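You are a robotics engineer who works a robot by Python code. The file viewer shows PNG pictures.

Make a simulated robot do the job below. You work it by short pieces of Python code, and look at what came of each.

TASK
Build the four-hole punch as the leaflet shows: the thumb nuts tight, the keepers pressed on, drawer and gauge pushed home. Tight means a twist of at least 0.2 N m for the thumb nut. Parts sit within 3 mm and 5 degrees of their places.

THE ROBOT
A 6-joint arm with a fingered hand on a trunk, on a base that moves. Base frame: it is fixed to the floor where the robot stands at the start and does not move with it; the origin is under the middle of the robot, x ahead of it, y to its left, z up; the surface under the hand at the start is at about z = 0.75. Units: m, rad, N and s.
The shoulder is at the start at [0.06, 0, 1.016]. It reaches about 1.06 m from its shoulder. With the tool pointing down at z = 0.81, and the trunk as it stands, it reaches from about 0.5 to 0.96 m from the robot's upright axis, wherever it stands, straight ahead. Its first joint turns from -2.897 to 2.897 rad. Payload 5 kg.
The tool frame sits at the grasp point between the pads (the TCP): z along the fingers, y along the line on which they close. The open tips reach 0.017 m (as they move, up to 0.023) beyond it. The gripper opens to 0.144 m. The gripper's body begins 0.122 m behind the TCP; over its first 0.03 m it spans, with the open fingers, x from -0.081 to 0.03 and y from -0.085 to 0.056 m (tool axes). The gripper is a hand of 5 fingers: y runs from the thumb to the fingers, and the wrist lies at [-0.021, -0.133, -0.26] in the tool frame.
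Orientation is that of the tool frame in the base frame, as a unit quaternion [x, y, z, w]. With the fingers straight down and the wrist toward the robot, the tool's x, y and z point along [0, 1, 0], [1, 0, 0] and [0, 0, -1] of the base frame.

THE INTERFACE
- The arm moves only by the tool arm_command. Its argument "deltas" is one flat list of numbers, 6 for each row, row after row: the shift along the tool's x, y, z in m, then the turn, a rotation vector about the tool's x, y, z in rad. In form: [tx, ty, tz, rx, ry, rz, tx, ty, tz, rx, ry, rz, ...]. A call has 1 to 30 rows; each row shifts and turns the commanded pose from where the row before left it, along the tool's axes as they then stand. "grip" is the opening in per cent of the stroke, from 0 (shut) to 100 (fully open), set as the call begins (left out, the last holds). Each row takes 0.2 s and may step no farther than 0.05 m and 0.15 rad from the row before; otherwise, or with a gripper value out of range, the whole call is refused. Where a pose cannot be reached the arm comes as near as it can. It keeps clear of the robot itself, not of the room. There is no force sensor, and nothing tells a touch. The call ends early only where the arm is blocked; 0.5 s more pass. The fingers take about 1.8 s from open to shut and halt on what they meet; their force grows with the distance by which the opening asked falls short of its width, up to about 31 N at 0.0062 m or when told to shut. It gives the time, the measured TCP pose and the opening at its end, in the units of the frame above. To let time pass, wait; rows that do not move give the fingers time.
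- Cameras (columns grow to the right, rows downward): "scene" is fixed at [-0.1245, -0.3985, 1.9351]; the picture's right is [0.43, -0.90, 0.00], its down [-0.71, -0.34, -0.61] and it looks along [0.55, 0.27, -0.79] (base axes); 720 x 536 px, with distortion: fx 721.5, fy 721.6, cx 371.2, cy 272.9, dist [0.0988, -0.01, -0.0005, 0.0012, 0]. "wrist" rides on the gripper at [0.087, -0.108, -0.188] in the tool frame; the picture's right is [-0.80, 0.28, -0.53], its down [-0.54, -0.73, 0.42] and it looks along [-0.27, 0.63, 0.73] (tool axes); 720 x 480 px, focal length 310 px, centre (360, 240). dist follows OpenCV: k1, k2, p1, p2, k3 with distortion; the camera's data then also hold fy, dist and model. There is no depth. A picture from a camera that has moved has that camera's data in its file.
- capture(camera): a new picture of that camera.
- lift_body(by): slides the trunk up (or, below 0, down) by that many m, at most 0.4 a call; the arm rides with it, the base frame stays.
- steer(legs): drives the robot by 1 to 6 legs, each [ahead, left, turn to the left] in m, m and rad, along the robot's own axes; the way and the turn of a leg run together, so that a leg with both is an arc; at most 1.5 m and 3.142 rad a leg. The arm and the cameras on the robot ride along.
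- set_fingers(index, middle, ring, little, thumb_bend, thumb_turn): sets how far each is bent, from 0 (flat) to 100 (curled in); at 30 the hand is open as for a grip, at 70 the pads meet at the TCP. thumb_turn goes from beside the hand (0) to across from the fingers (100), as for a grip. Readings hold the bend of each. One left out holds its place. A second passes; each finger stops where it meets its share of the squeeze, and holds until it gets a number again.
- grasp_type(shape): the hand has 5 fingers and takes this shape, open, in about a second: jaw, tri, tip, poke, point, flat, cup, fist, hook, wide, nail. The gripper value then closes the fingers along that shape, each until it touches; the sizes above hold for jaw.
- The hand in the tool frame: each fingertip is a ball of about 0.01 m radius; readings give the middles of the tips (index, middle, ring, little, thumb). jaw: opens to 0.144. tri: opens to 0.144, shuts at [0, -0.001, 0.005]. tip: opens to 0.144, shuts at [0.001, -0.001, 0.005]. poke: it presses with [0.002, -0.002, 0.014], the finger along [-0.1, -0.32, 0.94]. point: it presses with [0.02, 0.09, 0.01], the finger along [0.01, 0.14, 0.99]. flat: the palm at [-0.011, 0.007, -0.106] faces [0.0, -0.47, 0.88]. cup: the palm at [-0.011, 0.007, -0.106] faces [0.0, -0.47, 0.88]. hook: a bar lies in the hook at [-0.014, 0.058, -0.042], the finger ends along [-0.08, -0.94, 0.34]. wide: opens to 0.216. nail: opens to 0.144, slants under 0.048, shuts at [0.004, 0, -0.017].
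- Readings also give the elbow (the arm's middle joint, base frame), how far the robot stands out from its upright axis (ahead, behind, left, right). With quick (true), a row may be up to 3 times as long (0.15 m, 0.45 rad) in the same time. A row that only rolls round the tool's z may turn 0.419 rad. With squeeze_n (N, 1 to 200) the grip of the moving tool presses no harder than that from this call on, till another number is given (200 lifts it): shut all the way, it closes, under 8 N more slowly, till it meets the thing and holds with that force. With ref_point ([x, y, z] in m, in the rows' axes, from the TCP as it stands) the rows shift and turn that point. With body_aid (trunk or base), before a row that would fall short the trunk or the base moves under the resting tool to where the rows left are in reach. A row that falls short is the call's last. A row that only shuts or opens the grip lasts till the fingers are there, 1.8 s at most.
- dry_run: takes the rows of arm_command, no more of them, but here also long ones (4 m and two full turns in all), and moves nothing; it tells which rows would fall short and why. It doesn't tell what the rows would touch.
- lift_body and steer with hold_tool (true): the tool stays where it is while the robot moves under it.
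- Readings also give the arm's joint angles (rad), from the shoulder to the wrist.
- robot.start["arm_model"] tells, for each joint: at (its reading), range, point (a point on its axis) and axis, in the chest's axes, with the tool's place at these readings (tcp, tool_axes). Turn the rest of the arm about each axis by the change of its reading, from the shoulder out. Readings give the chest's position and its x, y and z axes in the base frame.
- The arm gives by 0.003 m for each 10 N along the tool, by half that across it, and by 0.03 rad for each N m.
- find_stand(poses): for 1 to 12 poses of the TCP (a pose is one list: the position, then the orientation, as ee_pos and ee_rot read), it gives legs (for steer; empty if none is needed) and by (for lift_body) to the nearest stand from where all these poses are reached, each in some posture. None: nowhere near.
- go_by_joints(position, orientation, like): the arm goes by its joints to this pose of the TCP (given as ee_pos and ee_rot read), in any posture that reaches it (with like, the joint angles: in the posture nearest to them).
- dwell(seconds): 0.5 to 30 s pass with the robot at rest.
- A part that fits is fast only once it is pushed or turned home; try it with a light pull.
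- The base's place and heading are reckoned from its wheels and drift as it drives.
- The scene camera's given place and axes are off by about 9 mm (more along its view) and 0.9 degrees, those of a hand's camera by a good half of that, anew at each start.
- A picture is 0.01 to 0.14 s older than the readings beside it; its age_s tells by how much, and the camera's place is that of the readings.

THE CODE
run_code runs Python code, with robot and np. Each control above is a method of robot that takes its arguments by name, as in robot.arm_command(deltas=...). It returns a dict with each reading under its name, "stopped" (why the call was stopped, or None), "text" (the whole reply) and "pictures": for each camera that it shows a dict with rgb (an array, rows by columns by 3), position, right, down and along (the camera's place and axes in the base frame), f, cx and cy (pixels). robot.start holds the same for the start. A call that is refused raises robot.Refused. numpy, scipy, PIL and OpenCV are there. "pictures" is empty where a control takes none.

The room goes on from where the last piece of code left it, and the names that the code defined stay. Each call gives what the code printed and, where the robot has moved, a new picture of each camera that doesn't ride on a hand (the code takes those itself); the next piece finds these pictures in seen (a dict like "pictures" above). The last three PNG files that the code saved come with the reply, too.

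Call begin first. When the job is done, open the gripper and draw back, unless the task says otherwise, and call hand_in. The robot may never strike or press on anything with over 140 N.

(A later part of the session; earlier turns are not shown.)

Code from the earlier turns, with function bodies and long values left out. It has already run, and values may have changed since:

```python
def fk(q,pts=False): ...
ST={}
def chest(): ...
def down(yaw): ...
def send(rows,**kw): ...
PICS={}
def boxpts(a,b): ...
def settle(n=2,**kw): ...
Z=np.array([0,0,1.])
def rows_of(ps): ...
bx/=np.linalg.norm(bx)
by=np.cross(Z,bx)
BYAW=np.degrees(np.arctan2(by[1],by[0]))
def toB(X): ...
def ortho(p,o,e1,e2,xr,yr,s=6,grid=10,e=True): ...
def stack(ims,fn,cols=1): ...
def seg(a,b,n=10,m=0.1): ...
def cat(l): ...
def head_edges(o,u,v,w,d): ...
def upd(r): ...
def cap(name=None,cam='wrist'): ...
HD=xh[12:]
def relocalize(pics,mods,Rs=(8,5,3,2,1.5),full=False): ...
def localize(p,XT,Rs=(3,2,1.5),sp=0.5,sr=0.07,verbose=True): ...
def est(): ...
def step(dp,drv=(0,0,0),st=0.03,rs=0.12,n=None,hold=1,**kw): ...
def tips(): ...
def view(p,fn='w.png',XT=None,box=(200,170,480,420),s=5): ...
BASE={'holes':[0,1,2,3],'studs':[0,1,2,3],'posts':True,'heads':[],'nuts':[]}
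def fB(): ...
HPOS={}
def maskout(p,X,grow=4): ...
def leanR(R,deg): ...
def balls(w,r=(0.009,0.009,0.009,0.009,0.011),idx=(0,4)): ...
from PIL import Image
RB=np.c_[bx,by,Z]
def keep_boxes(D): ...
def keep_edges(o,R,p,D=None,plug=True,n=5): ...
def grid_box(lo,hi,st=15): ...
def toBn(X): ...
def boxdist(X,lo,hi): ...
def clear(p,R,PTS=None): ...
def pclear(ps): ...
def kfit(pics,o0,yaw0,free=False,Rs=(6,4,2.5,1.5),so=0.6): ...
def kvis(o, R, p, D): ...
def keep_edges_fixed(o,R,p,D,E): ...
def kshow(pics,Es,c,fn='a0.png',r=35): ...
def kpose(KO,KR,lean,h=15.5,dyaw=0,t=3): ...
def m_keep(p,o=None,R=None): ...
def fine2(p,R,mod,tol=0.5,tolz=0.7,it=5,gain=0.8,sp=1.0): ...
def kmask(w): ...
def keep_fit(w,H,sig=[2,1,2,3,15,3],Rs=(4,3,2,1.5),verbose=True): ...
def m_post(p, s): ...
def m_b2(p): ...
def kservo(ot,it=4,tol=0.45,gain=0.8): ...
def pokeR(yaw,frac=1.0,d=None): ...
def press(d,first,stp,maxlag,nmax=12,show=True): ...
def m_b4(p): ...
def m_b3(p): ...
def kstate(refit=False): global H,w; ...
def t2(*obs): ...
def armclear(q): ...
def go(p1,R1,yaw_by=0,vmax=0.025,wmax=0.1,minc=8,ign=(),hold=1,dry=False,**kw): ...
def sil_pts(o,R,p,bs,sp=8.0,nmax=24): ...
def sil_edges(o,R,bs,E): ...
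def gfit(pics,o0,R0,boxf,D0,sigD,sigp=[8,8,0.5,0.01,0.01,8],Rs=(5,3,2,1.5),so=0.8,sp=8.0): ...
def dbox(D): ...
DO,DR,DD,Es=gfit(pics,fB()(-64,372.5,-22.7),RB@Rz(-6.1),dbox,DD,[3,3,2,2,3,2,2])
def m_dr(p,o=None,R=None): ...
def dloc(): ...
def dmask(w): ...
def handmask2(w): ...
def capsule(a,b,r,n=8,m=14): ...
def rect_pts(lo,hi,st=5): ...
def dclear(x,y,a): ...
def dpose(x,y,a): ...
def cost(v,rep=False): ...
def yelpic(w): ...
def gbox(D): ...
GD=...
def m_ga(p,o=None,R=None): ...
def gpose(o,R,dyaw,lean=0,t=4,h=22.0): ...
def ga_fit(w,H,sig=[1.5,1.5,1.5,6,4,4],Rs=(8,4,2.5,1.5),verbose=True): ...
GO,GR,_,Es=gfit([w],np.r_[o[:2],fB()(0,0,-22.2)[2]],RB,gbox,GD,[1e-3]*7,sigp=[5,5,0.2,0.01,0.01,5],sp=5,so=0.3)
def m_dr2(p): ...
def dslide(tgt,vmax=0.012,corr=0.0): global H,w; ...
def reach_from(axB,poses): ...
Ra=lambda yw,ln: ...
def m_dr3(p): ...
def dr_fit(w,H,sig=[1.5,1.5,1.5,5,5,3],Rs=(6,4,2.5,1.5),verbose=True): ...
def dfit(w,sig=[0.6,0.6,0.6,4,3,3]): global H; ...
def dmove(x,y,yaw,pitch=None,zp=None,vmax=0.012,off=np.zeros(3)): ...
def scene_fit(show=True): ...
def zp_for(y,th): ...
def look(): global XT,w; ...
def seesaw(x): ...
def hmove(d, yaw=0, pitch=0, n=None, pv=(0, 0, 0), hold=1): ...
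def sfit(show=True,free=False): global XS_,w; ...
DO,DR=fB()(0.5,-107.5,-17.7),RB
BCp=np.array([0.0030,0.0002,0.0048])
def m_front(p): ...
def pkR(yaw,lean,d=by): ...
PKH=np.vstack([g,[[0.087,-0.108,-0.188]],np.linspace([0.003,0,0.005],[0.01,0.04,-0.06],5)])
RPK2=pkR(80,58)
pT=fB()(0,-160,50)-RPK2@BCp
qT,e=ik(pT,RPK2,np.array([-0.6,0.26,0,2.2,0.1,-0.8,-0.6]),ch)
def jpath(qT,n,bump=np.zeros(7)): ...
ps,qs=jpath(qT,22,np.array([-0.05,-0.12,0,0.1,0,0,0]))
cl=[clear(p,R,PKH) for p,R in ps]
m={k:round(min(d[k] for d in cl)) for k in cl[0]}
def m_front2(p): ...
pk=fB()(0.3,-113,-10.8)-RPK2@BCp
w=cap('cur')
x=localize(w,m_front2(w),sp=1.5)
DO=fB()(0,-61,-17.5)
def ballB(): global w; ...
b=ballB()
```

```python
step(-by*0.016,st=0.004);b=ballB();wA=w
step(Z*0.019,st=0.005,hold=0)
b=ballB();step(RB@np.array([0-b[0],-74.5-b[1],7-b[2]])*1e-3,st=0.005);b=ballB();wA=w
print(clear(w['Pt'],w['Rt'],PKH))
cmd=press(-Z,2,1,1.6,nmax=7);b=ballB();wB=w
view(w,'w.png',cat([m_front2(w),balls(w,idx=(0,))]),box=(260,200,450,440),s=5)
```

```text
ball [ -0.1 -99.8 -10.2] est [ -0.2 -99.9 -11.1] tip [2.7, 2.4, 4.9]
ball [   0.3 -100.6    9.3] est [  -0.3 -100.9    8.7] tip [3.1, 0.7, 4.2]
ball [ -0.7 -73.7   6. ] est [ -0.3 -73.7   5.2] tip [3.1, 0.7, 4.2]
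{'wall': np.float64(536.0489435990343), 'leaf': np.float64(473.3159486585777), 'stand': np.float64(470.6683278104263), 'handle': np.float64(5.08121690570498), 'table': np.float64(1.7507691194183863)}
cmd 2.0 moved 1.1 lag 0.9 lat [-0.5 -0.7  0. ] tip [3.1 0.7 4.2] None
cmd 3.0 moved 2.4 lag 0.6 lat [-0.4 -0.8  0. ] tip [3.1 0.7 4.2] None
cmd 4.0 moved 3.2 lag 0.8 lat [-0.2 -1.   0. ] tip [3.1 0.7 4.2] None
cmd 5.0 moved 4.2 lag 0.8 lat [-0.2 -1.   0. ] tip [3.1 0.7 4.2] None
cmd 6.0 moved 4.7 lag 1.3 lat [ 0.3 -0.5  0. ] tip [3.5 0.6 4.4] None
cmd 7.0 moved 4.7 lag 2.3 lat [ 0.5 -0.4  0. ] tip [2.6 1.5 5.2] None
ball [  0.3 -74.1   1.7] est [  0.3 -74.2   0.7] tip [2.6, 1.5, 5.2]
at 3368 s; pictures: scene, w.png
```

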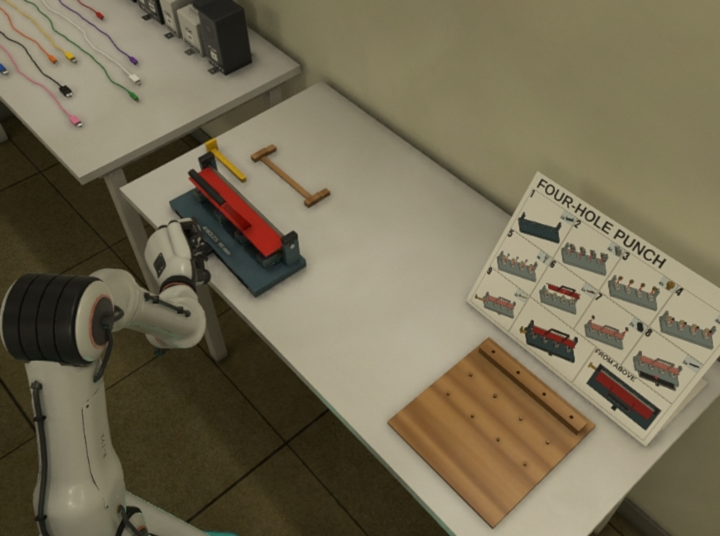

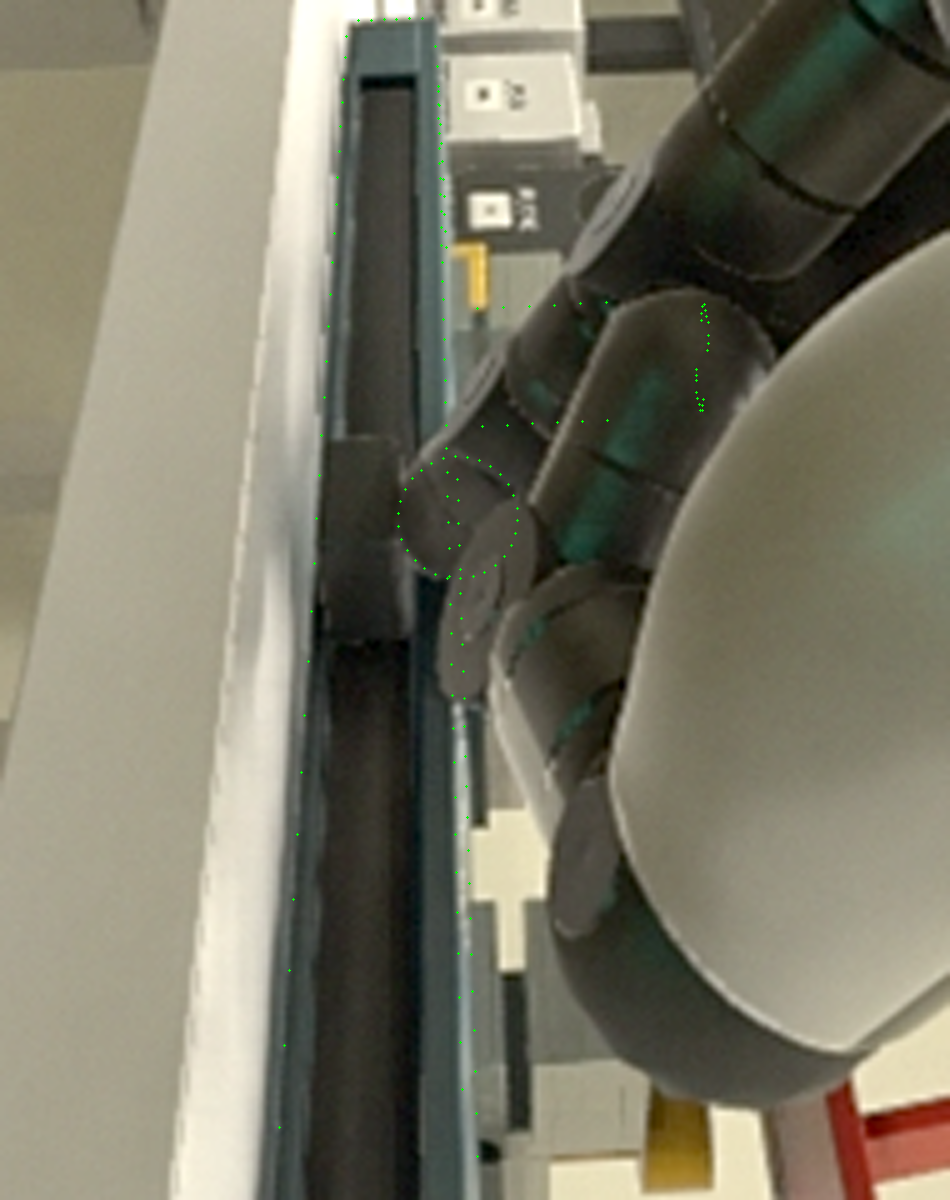

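```python
p0=est()[0]
for i in range(3):
    step(-by*0.002,st=0.001,hold=1);print(np.round((est()[0]-p0)@RB*1e3,1))
b=ballB();wC=w
ims=[ortho(p,fB()(0,-60,0),bx,Z,(-165,25),(-28,6),s=9,grid=10) for p in(wA,wB,wC)];stack(ims,'w.png',1)
```

```text
[-0.7 -1.8 -0.2]
[-0.5 -2.8 -0.1]
[-1.4 -6.9 -0.1]
ball [ -0.7 -80.    1.6] est [ -1.  -80.7   0.5] tip [2.5, 1.3, 4.2]
at 3371 s; pictures: scene, w.png
```

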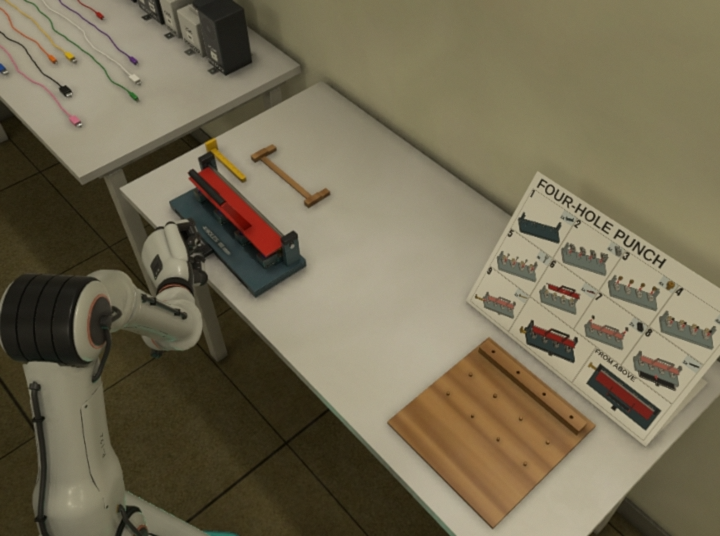

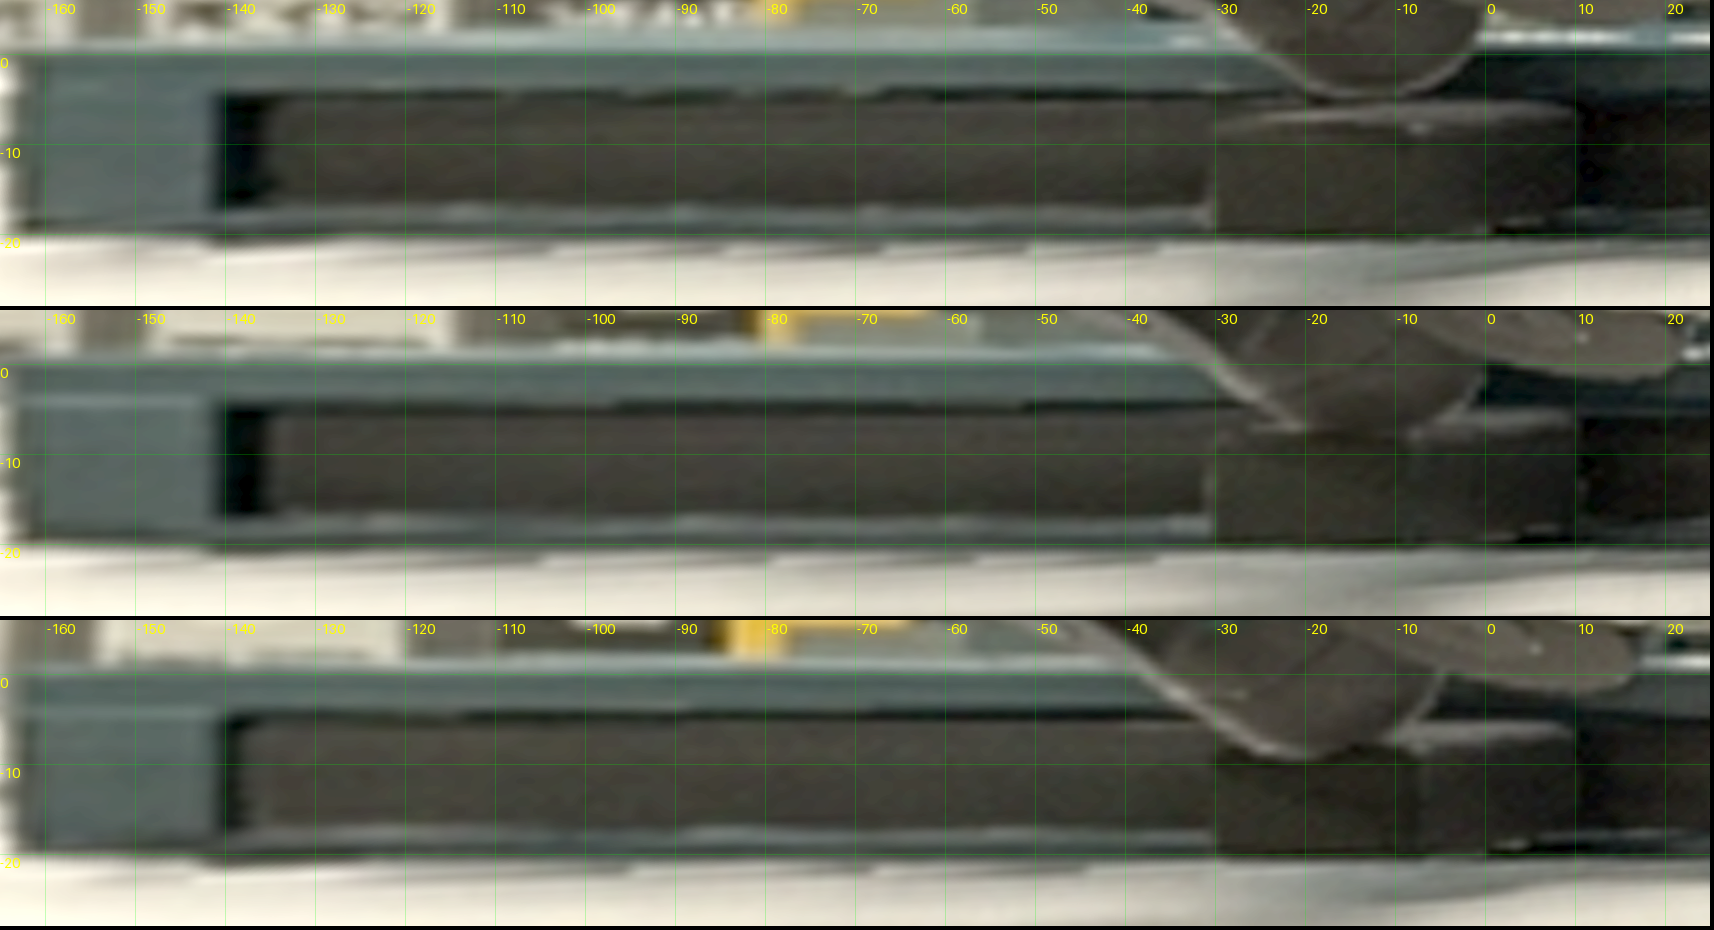

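```python
step(Z*0.008,st=0.004,hold=0);step(-by*0.022,st=0.006);b=ballB()
step(RB@np.array([0-b[0],0,-10.5-b[2]])*1e-3,st=0.005);b=ballB()
step(RB@np.array([0-b[0],-98-b[1],-10.5-b[2]])*1e-3,st=0.003);b=ballB()
cmd=press(by,5,2.5,8.5,nmax=8);b=ballB();wB=w
step(-by*0.014,st=0.003,hold=0);step(-by*0.02,st=0.007);b=ballB();wC=w
ims=[ortho(p,fB()(0,-60,0),bx,Z,(-165,25),(-28,6),s=9,grid=10) for p in(wA,wB,wC)];stack(ims,'w.png',1)
```

```text
ball [   0.7 -102.4    8.6] est [   0.4 -101.9    7.6] tip [2.3, 1.7, 5.1]
ball [  -0.6 -102.   -10.3] est [  -0.5 -102.   -11. ] tip [2.3, 1.7, 5.1]
ball [ -0.1 -98.1 -10.1] est [  0.3 -98.1 -11.6] tip [2.3, 1.7, 5.1]
cmd 5.0 moved 4.6 lag 0.4 lat [-0.5 -0.  -1.6] tip [2.3 1.7 5.1] None
cmd 7.5 moved 5.6 lag 1.9 lat [-1.6 -0.  -0.9] tip [2.3 1.7 5.1] None
cmd 10.0 moved 6.5 lag 3.5 lat [-0.8 -0.  -0.5] tip [3.3 1.7 3.8] None
cmd 12.5 moved 7.5 lag 5.0 lat [-0.8 -0.  -0.8] tip [3.9 0.9 4.8] None
cmd 15.0 moved 6.7 lag 8.3 lat [ 0.2 -0.  -1. ] tip [3.1 0.6 4.1] None
cmd 17.5 moved 6.9 lag 10.6 lat [-0.  -0.  -1.8] tip [3.3 0.1 4.1] None
ball [ -0.2 -91.6 -11.7] est [  0.  -91.3 -13.4] tip [3.3, 0.1, 4.1]
ball [  -0.2 -115.3  -11.8] est [  -0.5 -115.7  -12.4] tip [3.0, 1.2, 4.2]
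at 3382 s; pictures: scene, w.png
```

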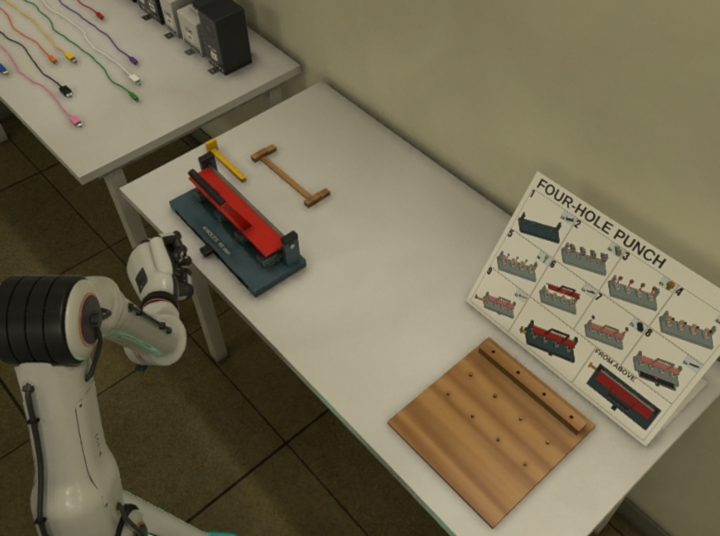

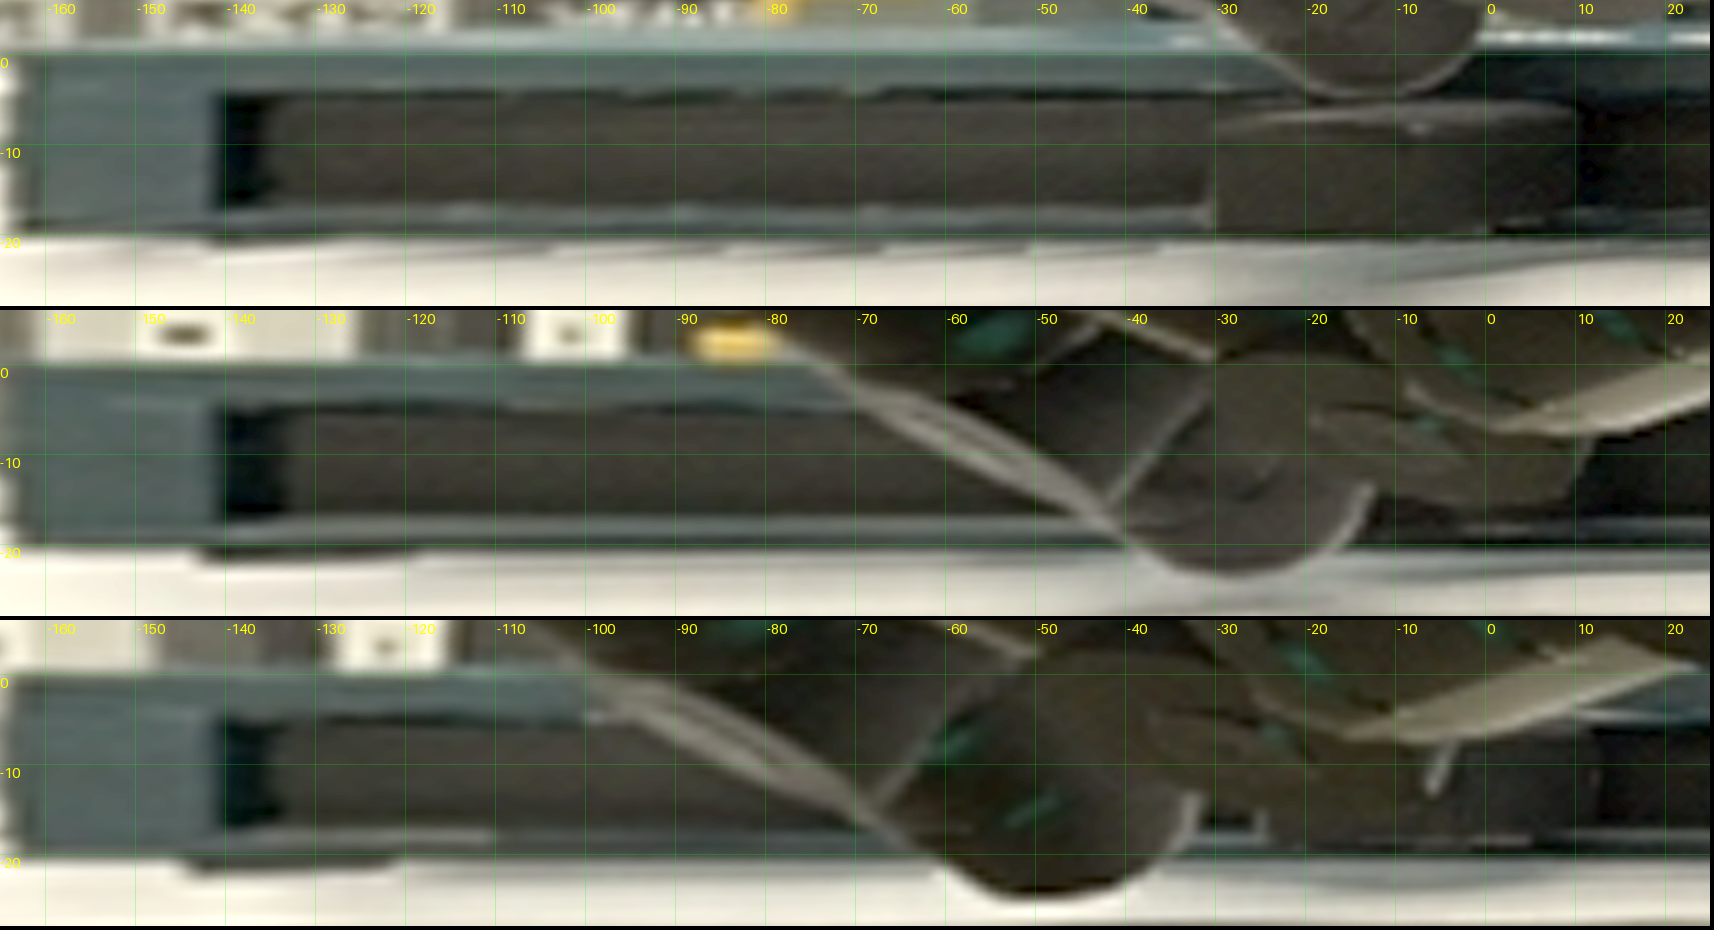

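```python
go(pT,RPK2,ign=('table','handle'))
qU=np.array([-0.35,0.03,0,2.02,0.46,0.76,-1.27])
ps,qs=jpath(qU,22,np.array([-0.05,-0.12,0,0.1,0,0,0]))
cl=[clear(p,R,PKH) for p,R in ps];m={k:round(min(d[k] for d in cl)) for k in cl[0]};print(m,round(min(armclear(q) for q in qs)))
assert m['handle']>40 and m['table']>30
send(rows_of(ps)+[np.zeros(6)]);print(np.round(ST['joint angles'],2),toB(est()[0]))
upd(robot.grasp_type(shape='tip'));settle(4,grip=20,squeeze_n=5)
go(fB()(60,-190,215),down(BYAW+80))
print(np.round(ST['joint angles'],2),ST['robot x, y, heading'],ST['stands out'])
w=cap('cur');x=localize(w,m_b3(w),sp=1.5);view(w,'w.png',m_b3(w),box=(0,0,720,480),s=2)
```

```text
go n 5 e 0.0000 dq 0.07 q5 0.88 {'wall': 591, 'leaf': 517, 'stand': 515, 'handle': 58, 'table': -36, 'arm': 121}
{'wall': 603, 'leaf': 498, 'stand': 494, 'handle': 64, 'table': 48} 160
[-0.35  0.03  0.    2.02  0.46  0.76 -1.27] [  60.2381 -205.4018   79.2589]
go n 9 e 0.0000 dq 0.06 q5 0.76 {'wall': 597, 'leaf': 530, 'stand': 521, 'handle': 71, 'table': 87, 'arm': 160}
[-0.33 -0.03  0.    1.74  0.18  1.11 -1.14] [-0.0432, 0.0737, -0.001] [0.624, 0.319, 0.329, 0.319]
[ 0.24  0.27 -0.26  0.02 -0.01 -0.03] sd [0.72 0.47 1.32 0.07 0.07 0.06] n 35 med 0.11
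at 3394 s; pictures: scene, w.png
```

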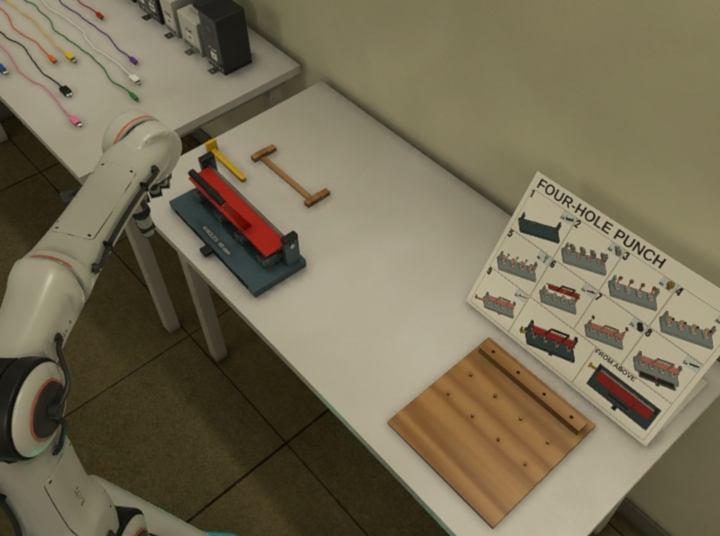

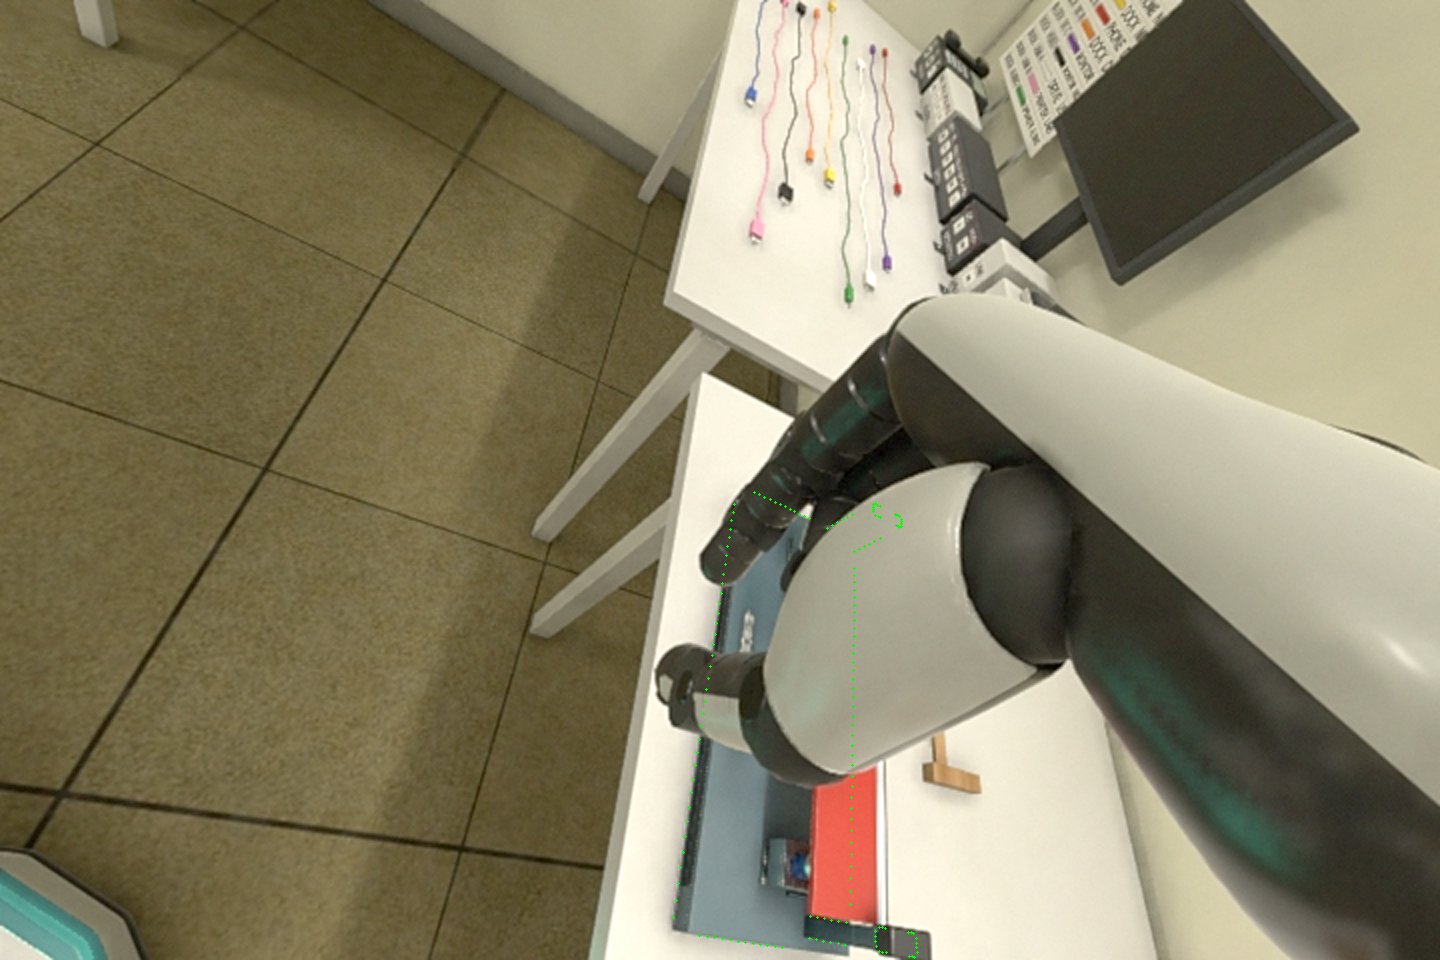

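```python
r=upd(robot.steer(legs=[[0.168,0.171,0.0]]));print(r['stopped'],ST['robot x, y, heading'],toB(chest()[0]),toB(est()[0]))
w=cap('gl0');view(w,'w.png',m_b3(w),box=(0,0,720,480),s=2)
```

```text
None [0.1196, 0.2418, -0.002] [ 291.1982 -486.1711  143.3421] [-165.0463 -105.3024  214.5712]
at 3396 s; pictures: scene, w.png
```

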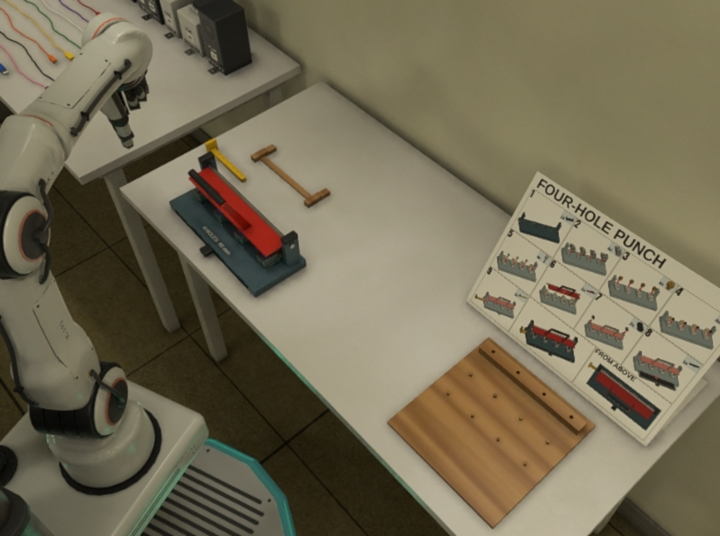

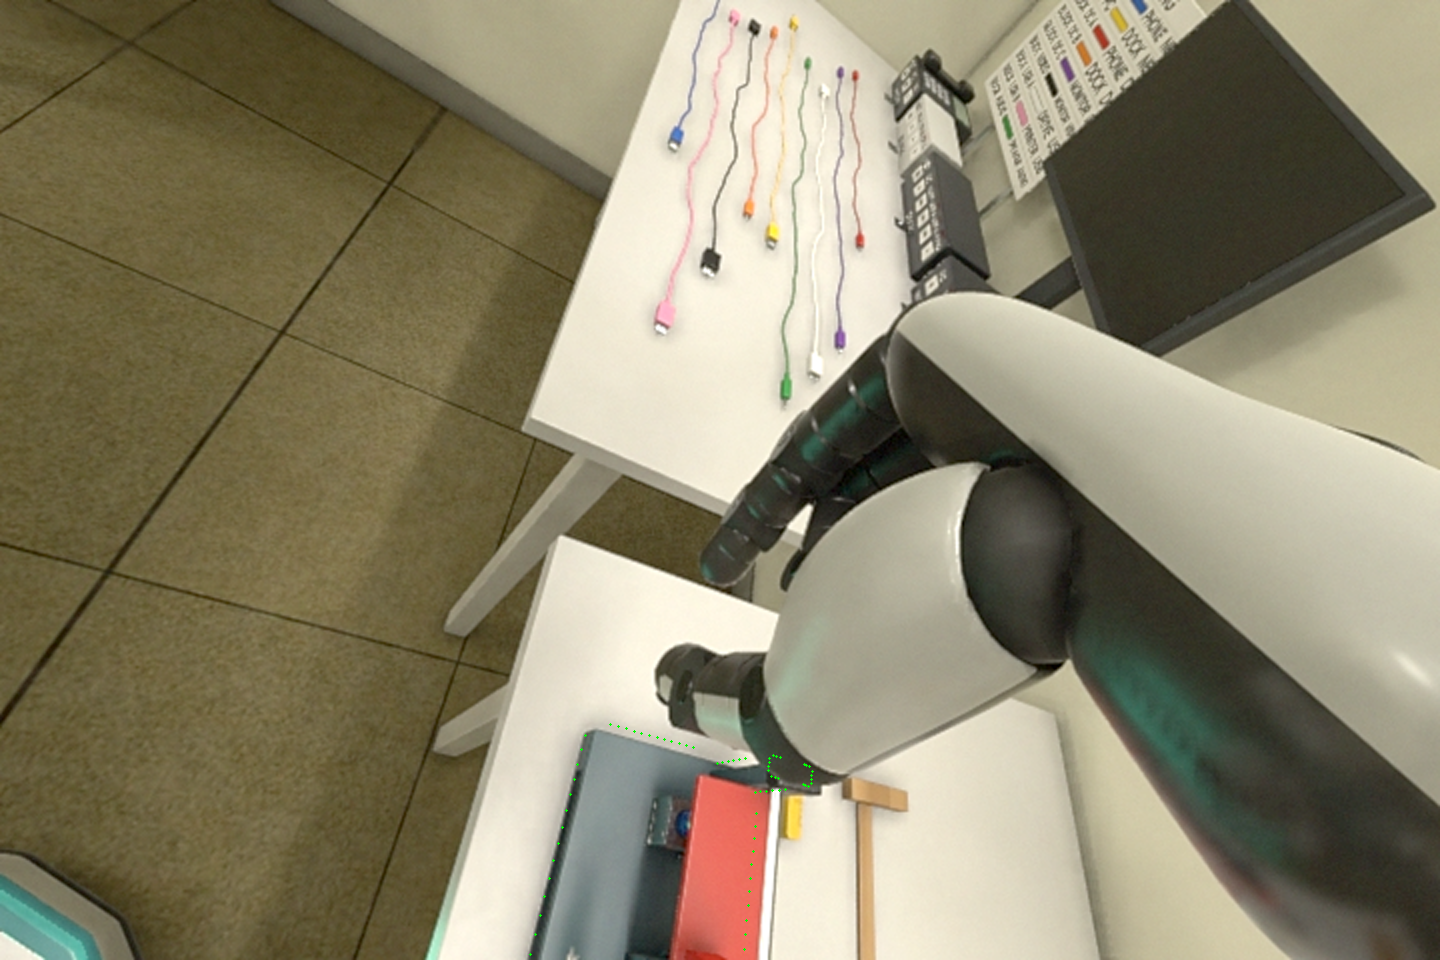

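```python
go(fB()(-200,-70,200),down(BYAW+35),yaw_by=-45);w1=cap('gl1')
go(fB()(-250,-10,140),down(BYAW),yaw_by=-35);w2=cap('gl2')
pics=[PICS['gl0'],w1,w2];x=relocalize(pics,[m_b3]*3);x=relocalize(pics,[m_b3]*3,Rs=(3,2,1.5))
ims=[view(p,'x.png',cat([m_b3(p),sil_edges(GO,GR,gbox(GD),sil_pts(GO,GR,p,gbox(GD)))]),box=(120,100,720,480),s=2) for p in pics[1:]];stack(ims,'w.png',1)
```

```text
go n 13 e 0.0000 dq 0.18 q5 0.87 {'wall': 475, 'leaf': 673, 'stand': 670, 'handle': 98, 'table': 208, 'arm': 205}
go n 10 e 0.0000 dq 0.12 q5 0.93 {'wall': 452, 'leaf': 695, 'stand': 692, 'handle': 99, 'table': 148, 'arm': 194}
[ 2.12  4.48  0.82 -0.11  0.   -0.01] sd [0.32 1.09 0.23 0.11 0.01 0.01] n 85 med 0.22
[-0.01  0.03  0.48  0.02  0.   -0.01] sd [0.31 1.07 0.21 0.11 0.01 0.01] n 84 med 0.19
at 3402 s; pictures: scene, x.png, w.png
```

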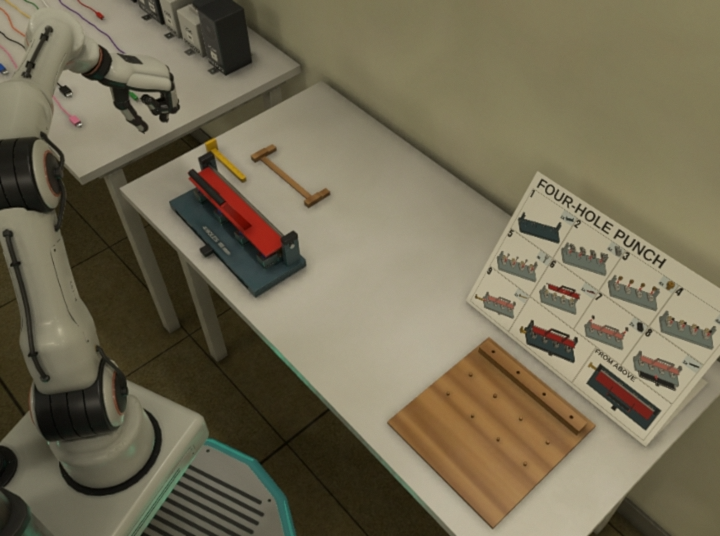

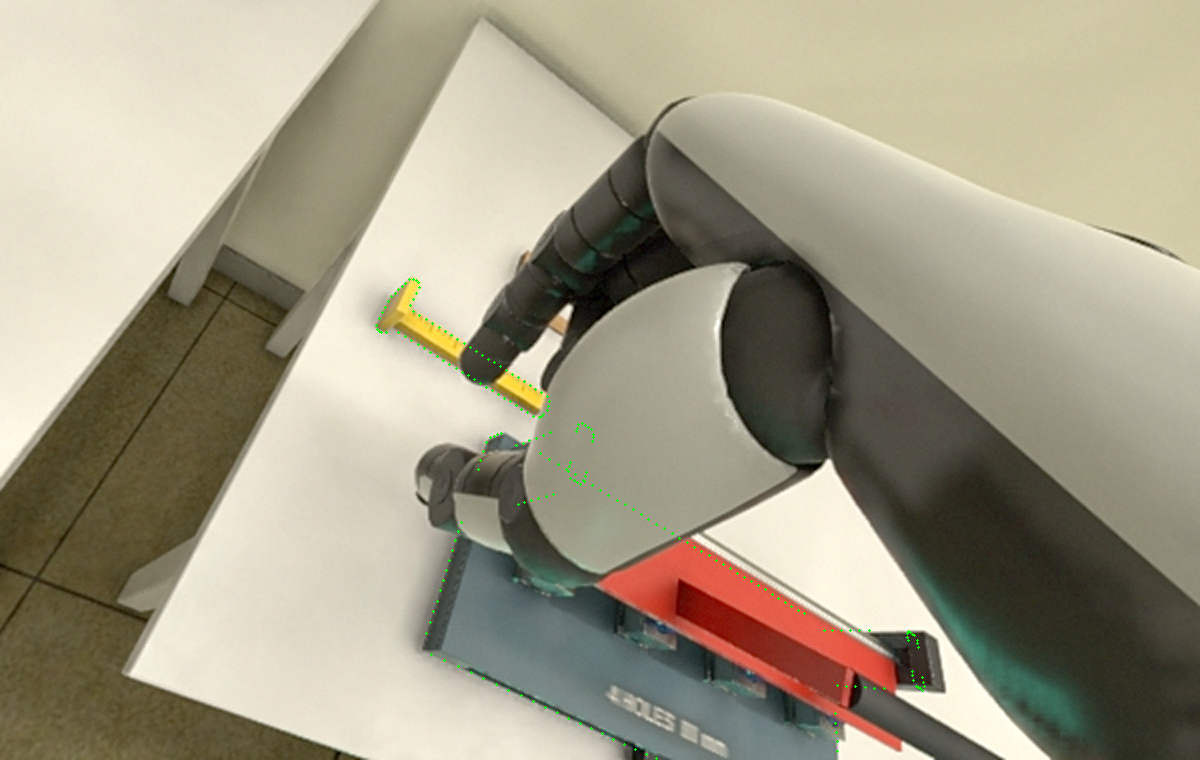

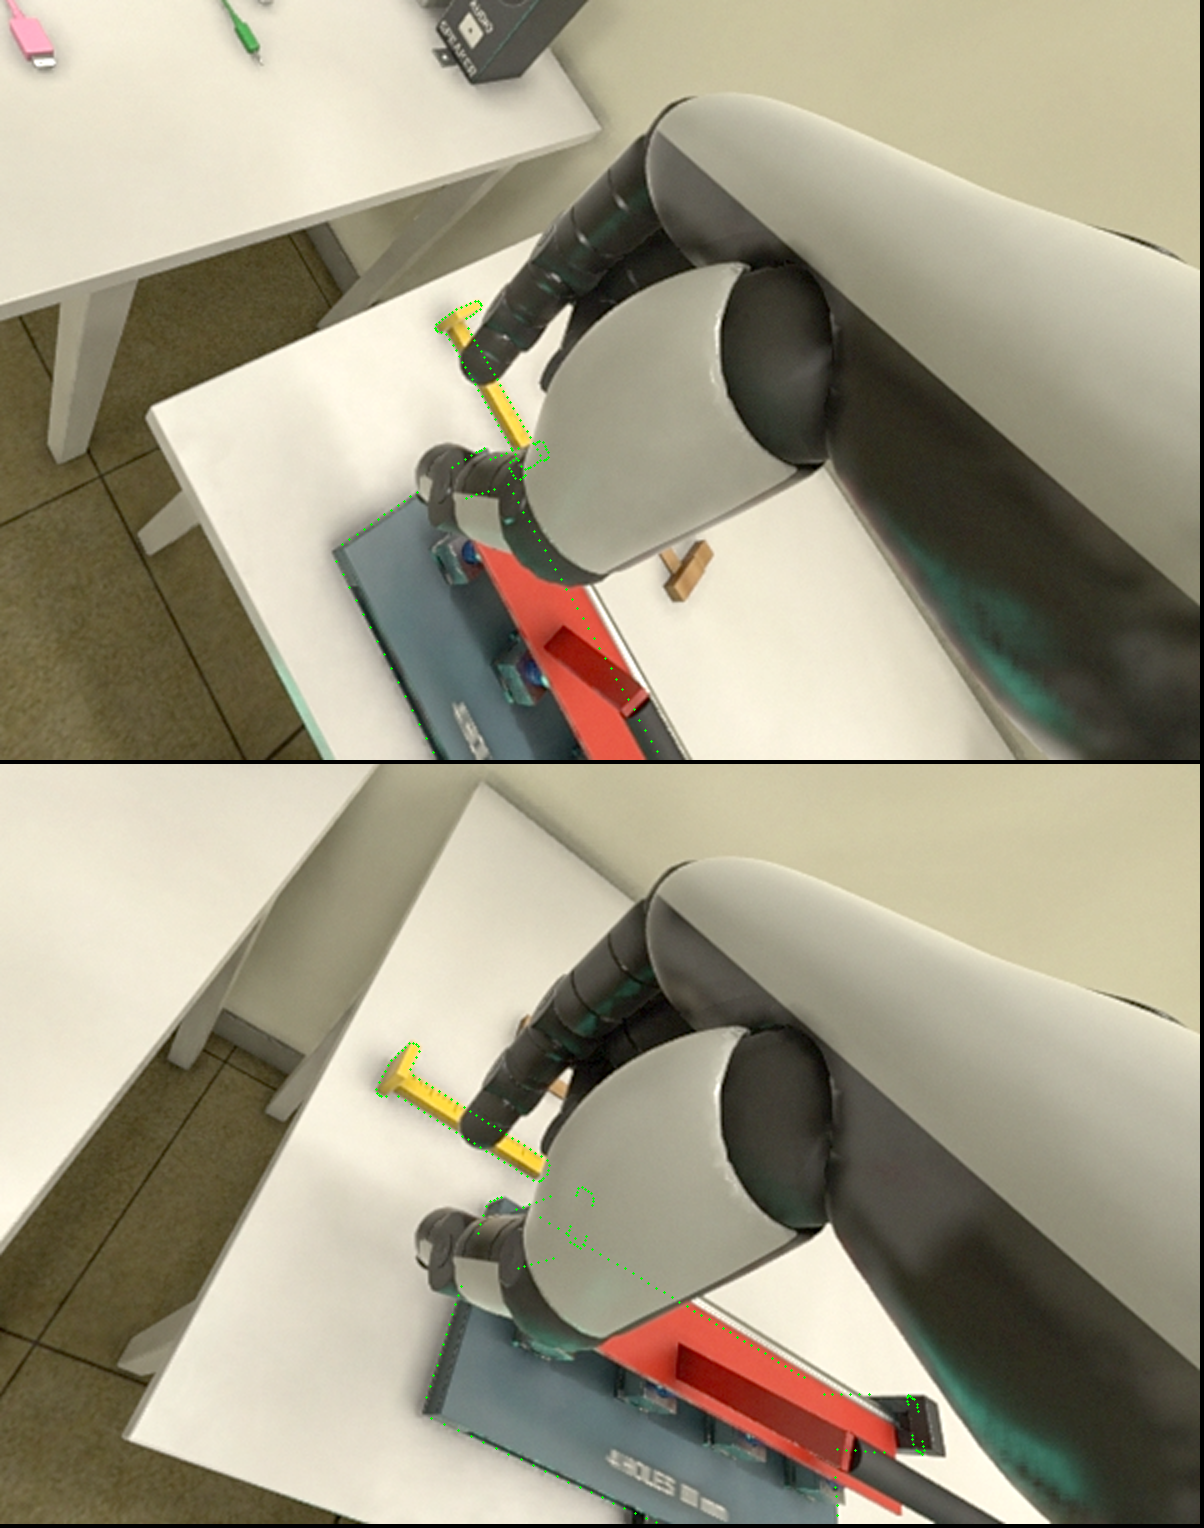

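```python
Rv=leanR(down(BYAW),-15)
go(fB()(-262,100,55),Rv);w3=cap('gl3')
x=localize(w3,m_b3(w3),sp=1.0);print(np.round(x[:3]@RB,1),toB(w3['position']))
view(w3,'w.png',cat([m_b3(w3),sil_edges(GO,GR,gbox(GD),sil_pts(GO,GR,w3,gbox(GD)))]),box=(150,200,560,480),s=4)
Image.fromarray(ortho(w3,fB()(-165,0,0),-by,Z,(-75,10),(-30,8),s=20,grid=5)).save('w2.png')
```

```text
go n 9 e 0.0000 dq 0.09 q5 1.25 {'wall': 342, 'leaf': 679, 'stand': 677, 'handle': 121, 'table': 60, 'arm': 158}
[-0.47  0.3  -0.23  0.   -0.   -0.01] sd [0.17 0.65 0.65 0.07 0.07 0.07] n 23 med 0.10
[-0.1 -0.6 -0.2] [-395.5271   -5.6747  214.739 ]
at 3404 s; pictures: scene, w.png, w2.png
```

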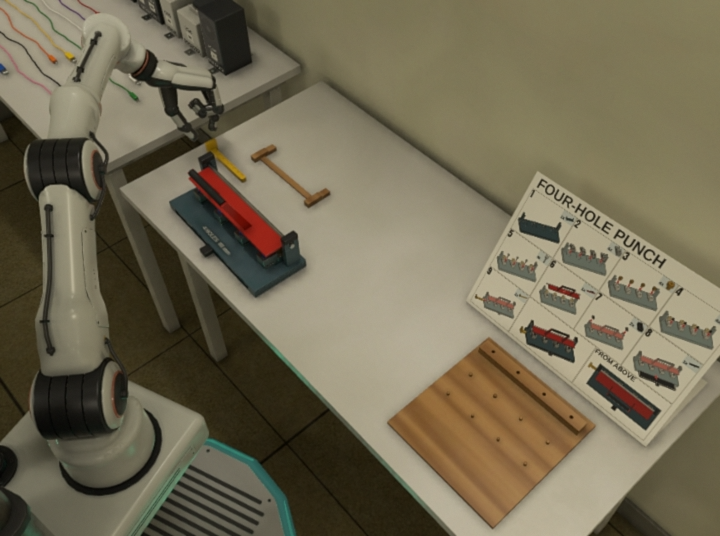

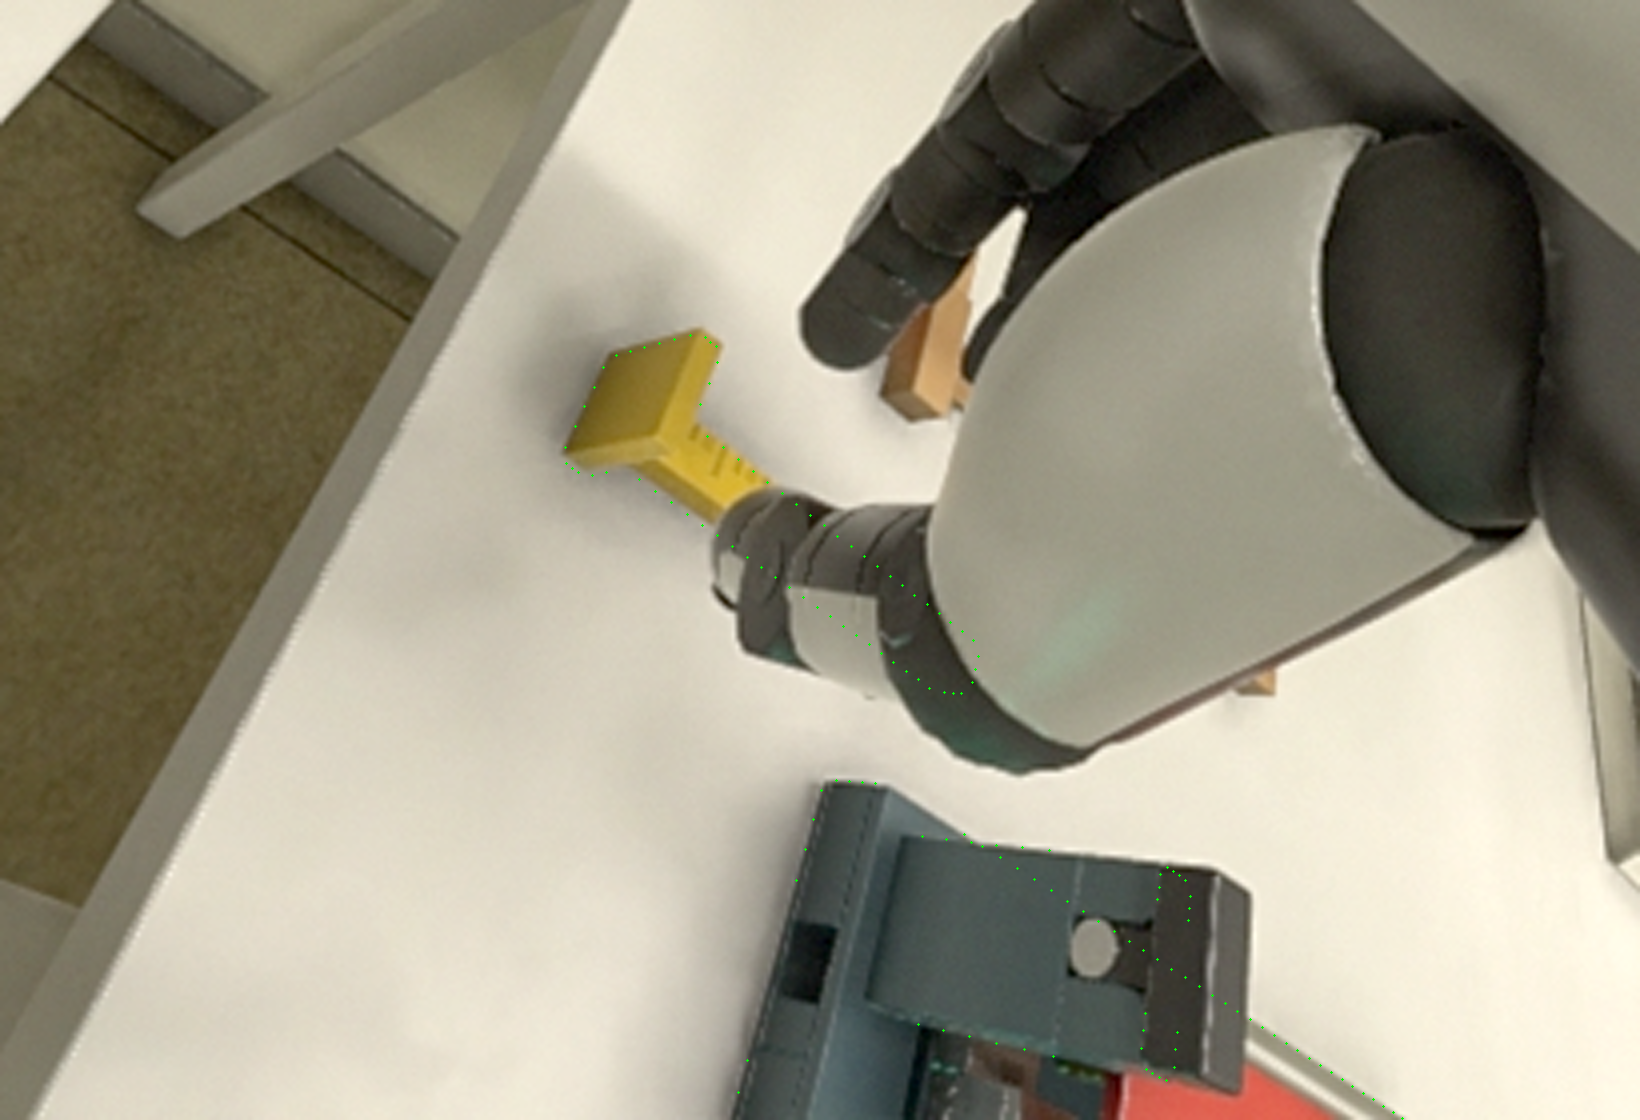

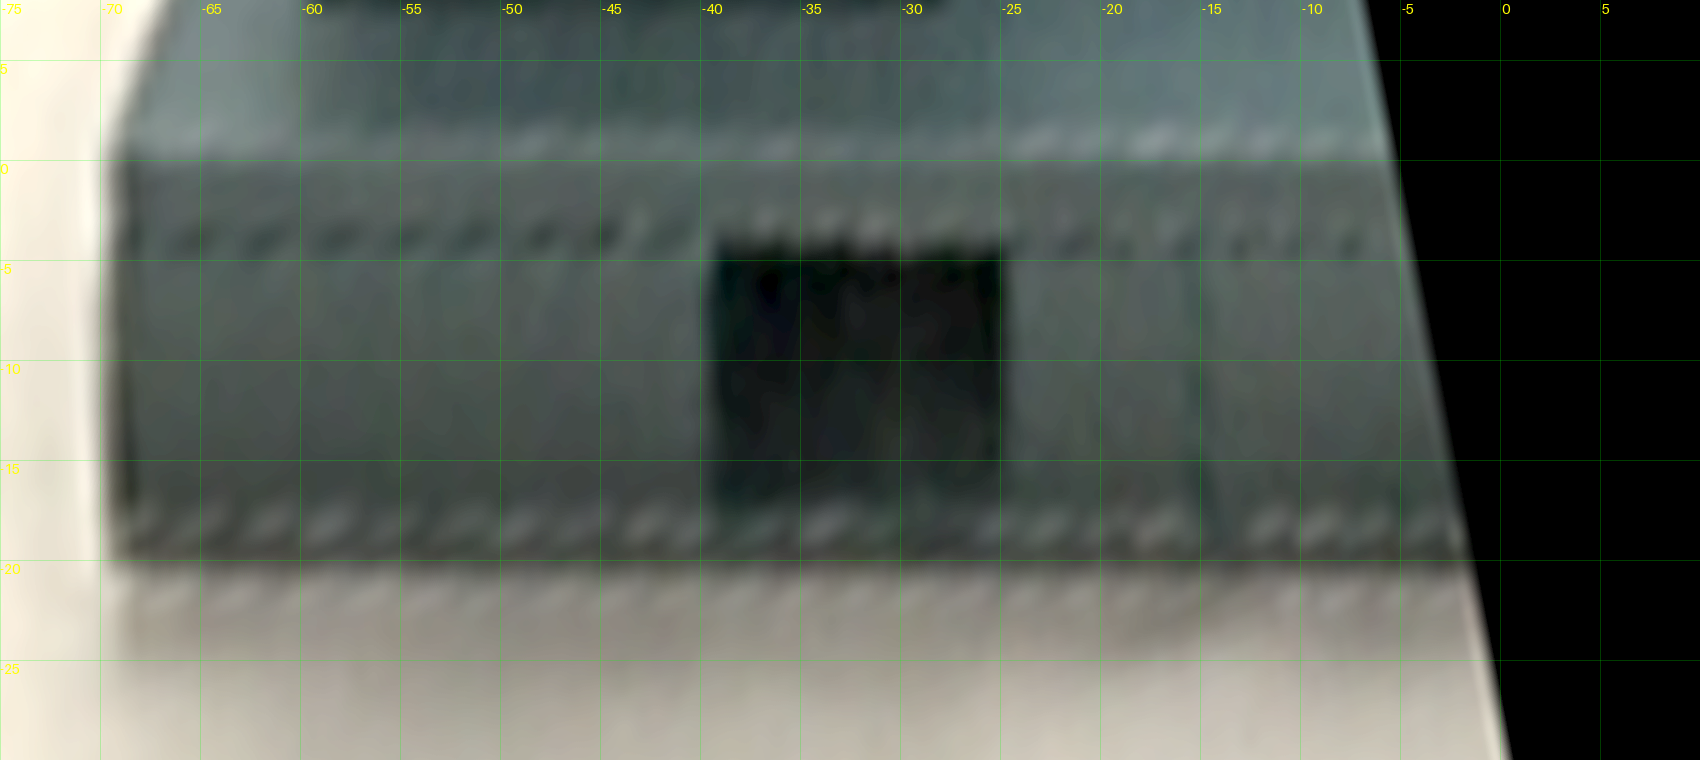

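```python
go(fB()(-215,165,105),down(BYAW+10),yaw_by=10);w4=cap('gl4')
x=localize(w4,m_b3(w4),sp=0.7);print(np.round(x[:3]@RB,1),toB(w4['position']))
GO2,GR2,_,XT=gfit([PICS['gl2'],w3,w4],GO,GR,gbox,GD,[0.01]*7,sigp=[3,3,0.3,0.01,0.01,2],so=0.4)
view(w4,'w.png',XT[2],box=(150,250,500,480),s=5)
Image.fromarray(ortho(w4,GO2+Z*0.0117,bx,by,(-10,150),(-25,25),s=12,grid=10)).save('w2.png')
```

```text
go n 7 e 0.0000 dq 0.11 q5 0.98 {'wall': 263, 'leaf': 612, 'stand': 620, 'handle': 105, 'table': 60, 'arm': 139}
[-0.02  0.16 -0.06  0.   -0.   -0.  ] sd [0.2  0.37 0.66 0.07 0.07 0.07] n 6 med 0.04
[-0.1 -0.1 -0.1] [-280.9653   44.9827  295.9255]
o [-268.5  113.   -22.1] rot [-0.  -0.   0.1] {'ft': 7.4, 'fw': 13.6, 'fh': 32.8, 'L': 137.0, 'bw': 6.6, 'b0': 0.0, 'b1': 11.7} [-0.3  0.  -0.3  0.1  0.1 -0.   0.2 -0.1  0.4]
at 3406 s; pictures: scene, w.png, w2.png
```

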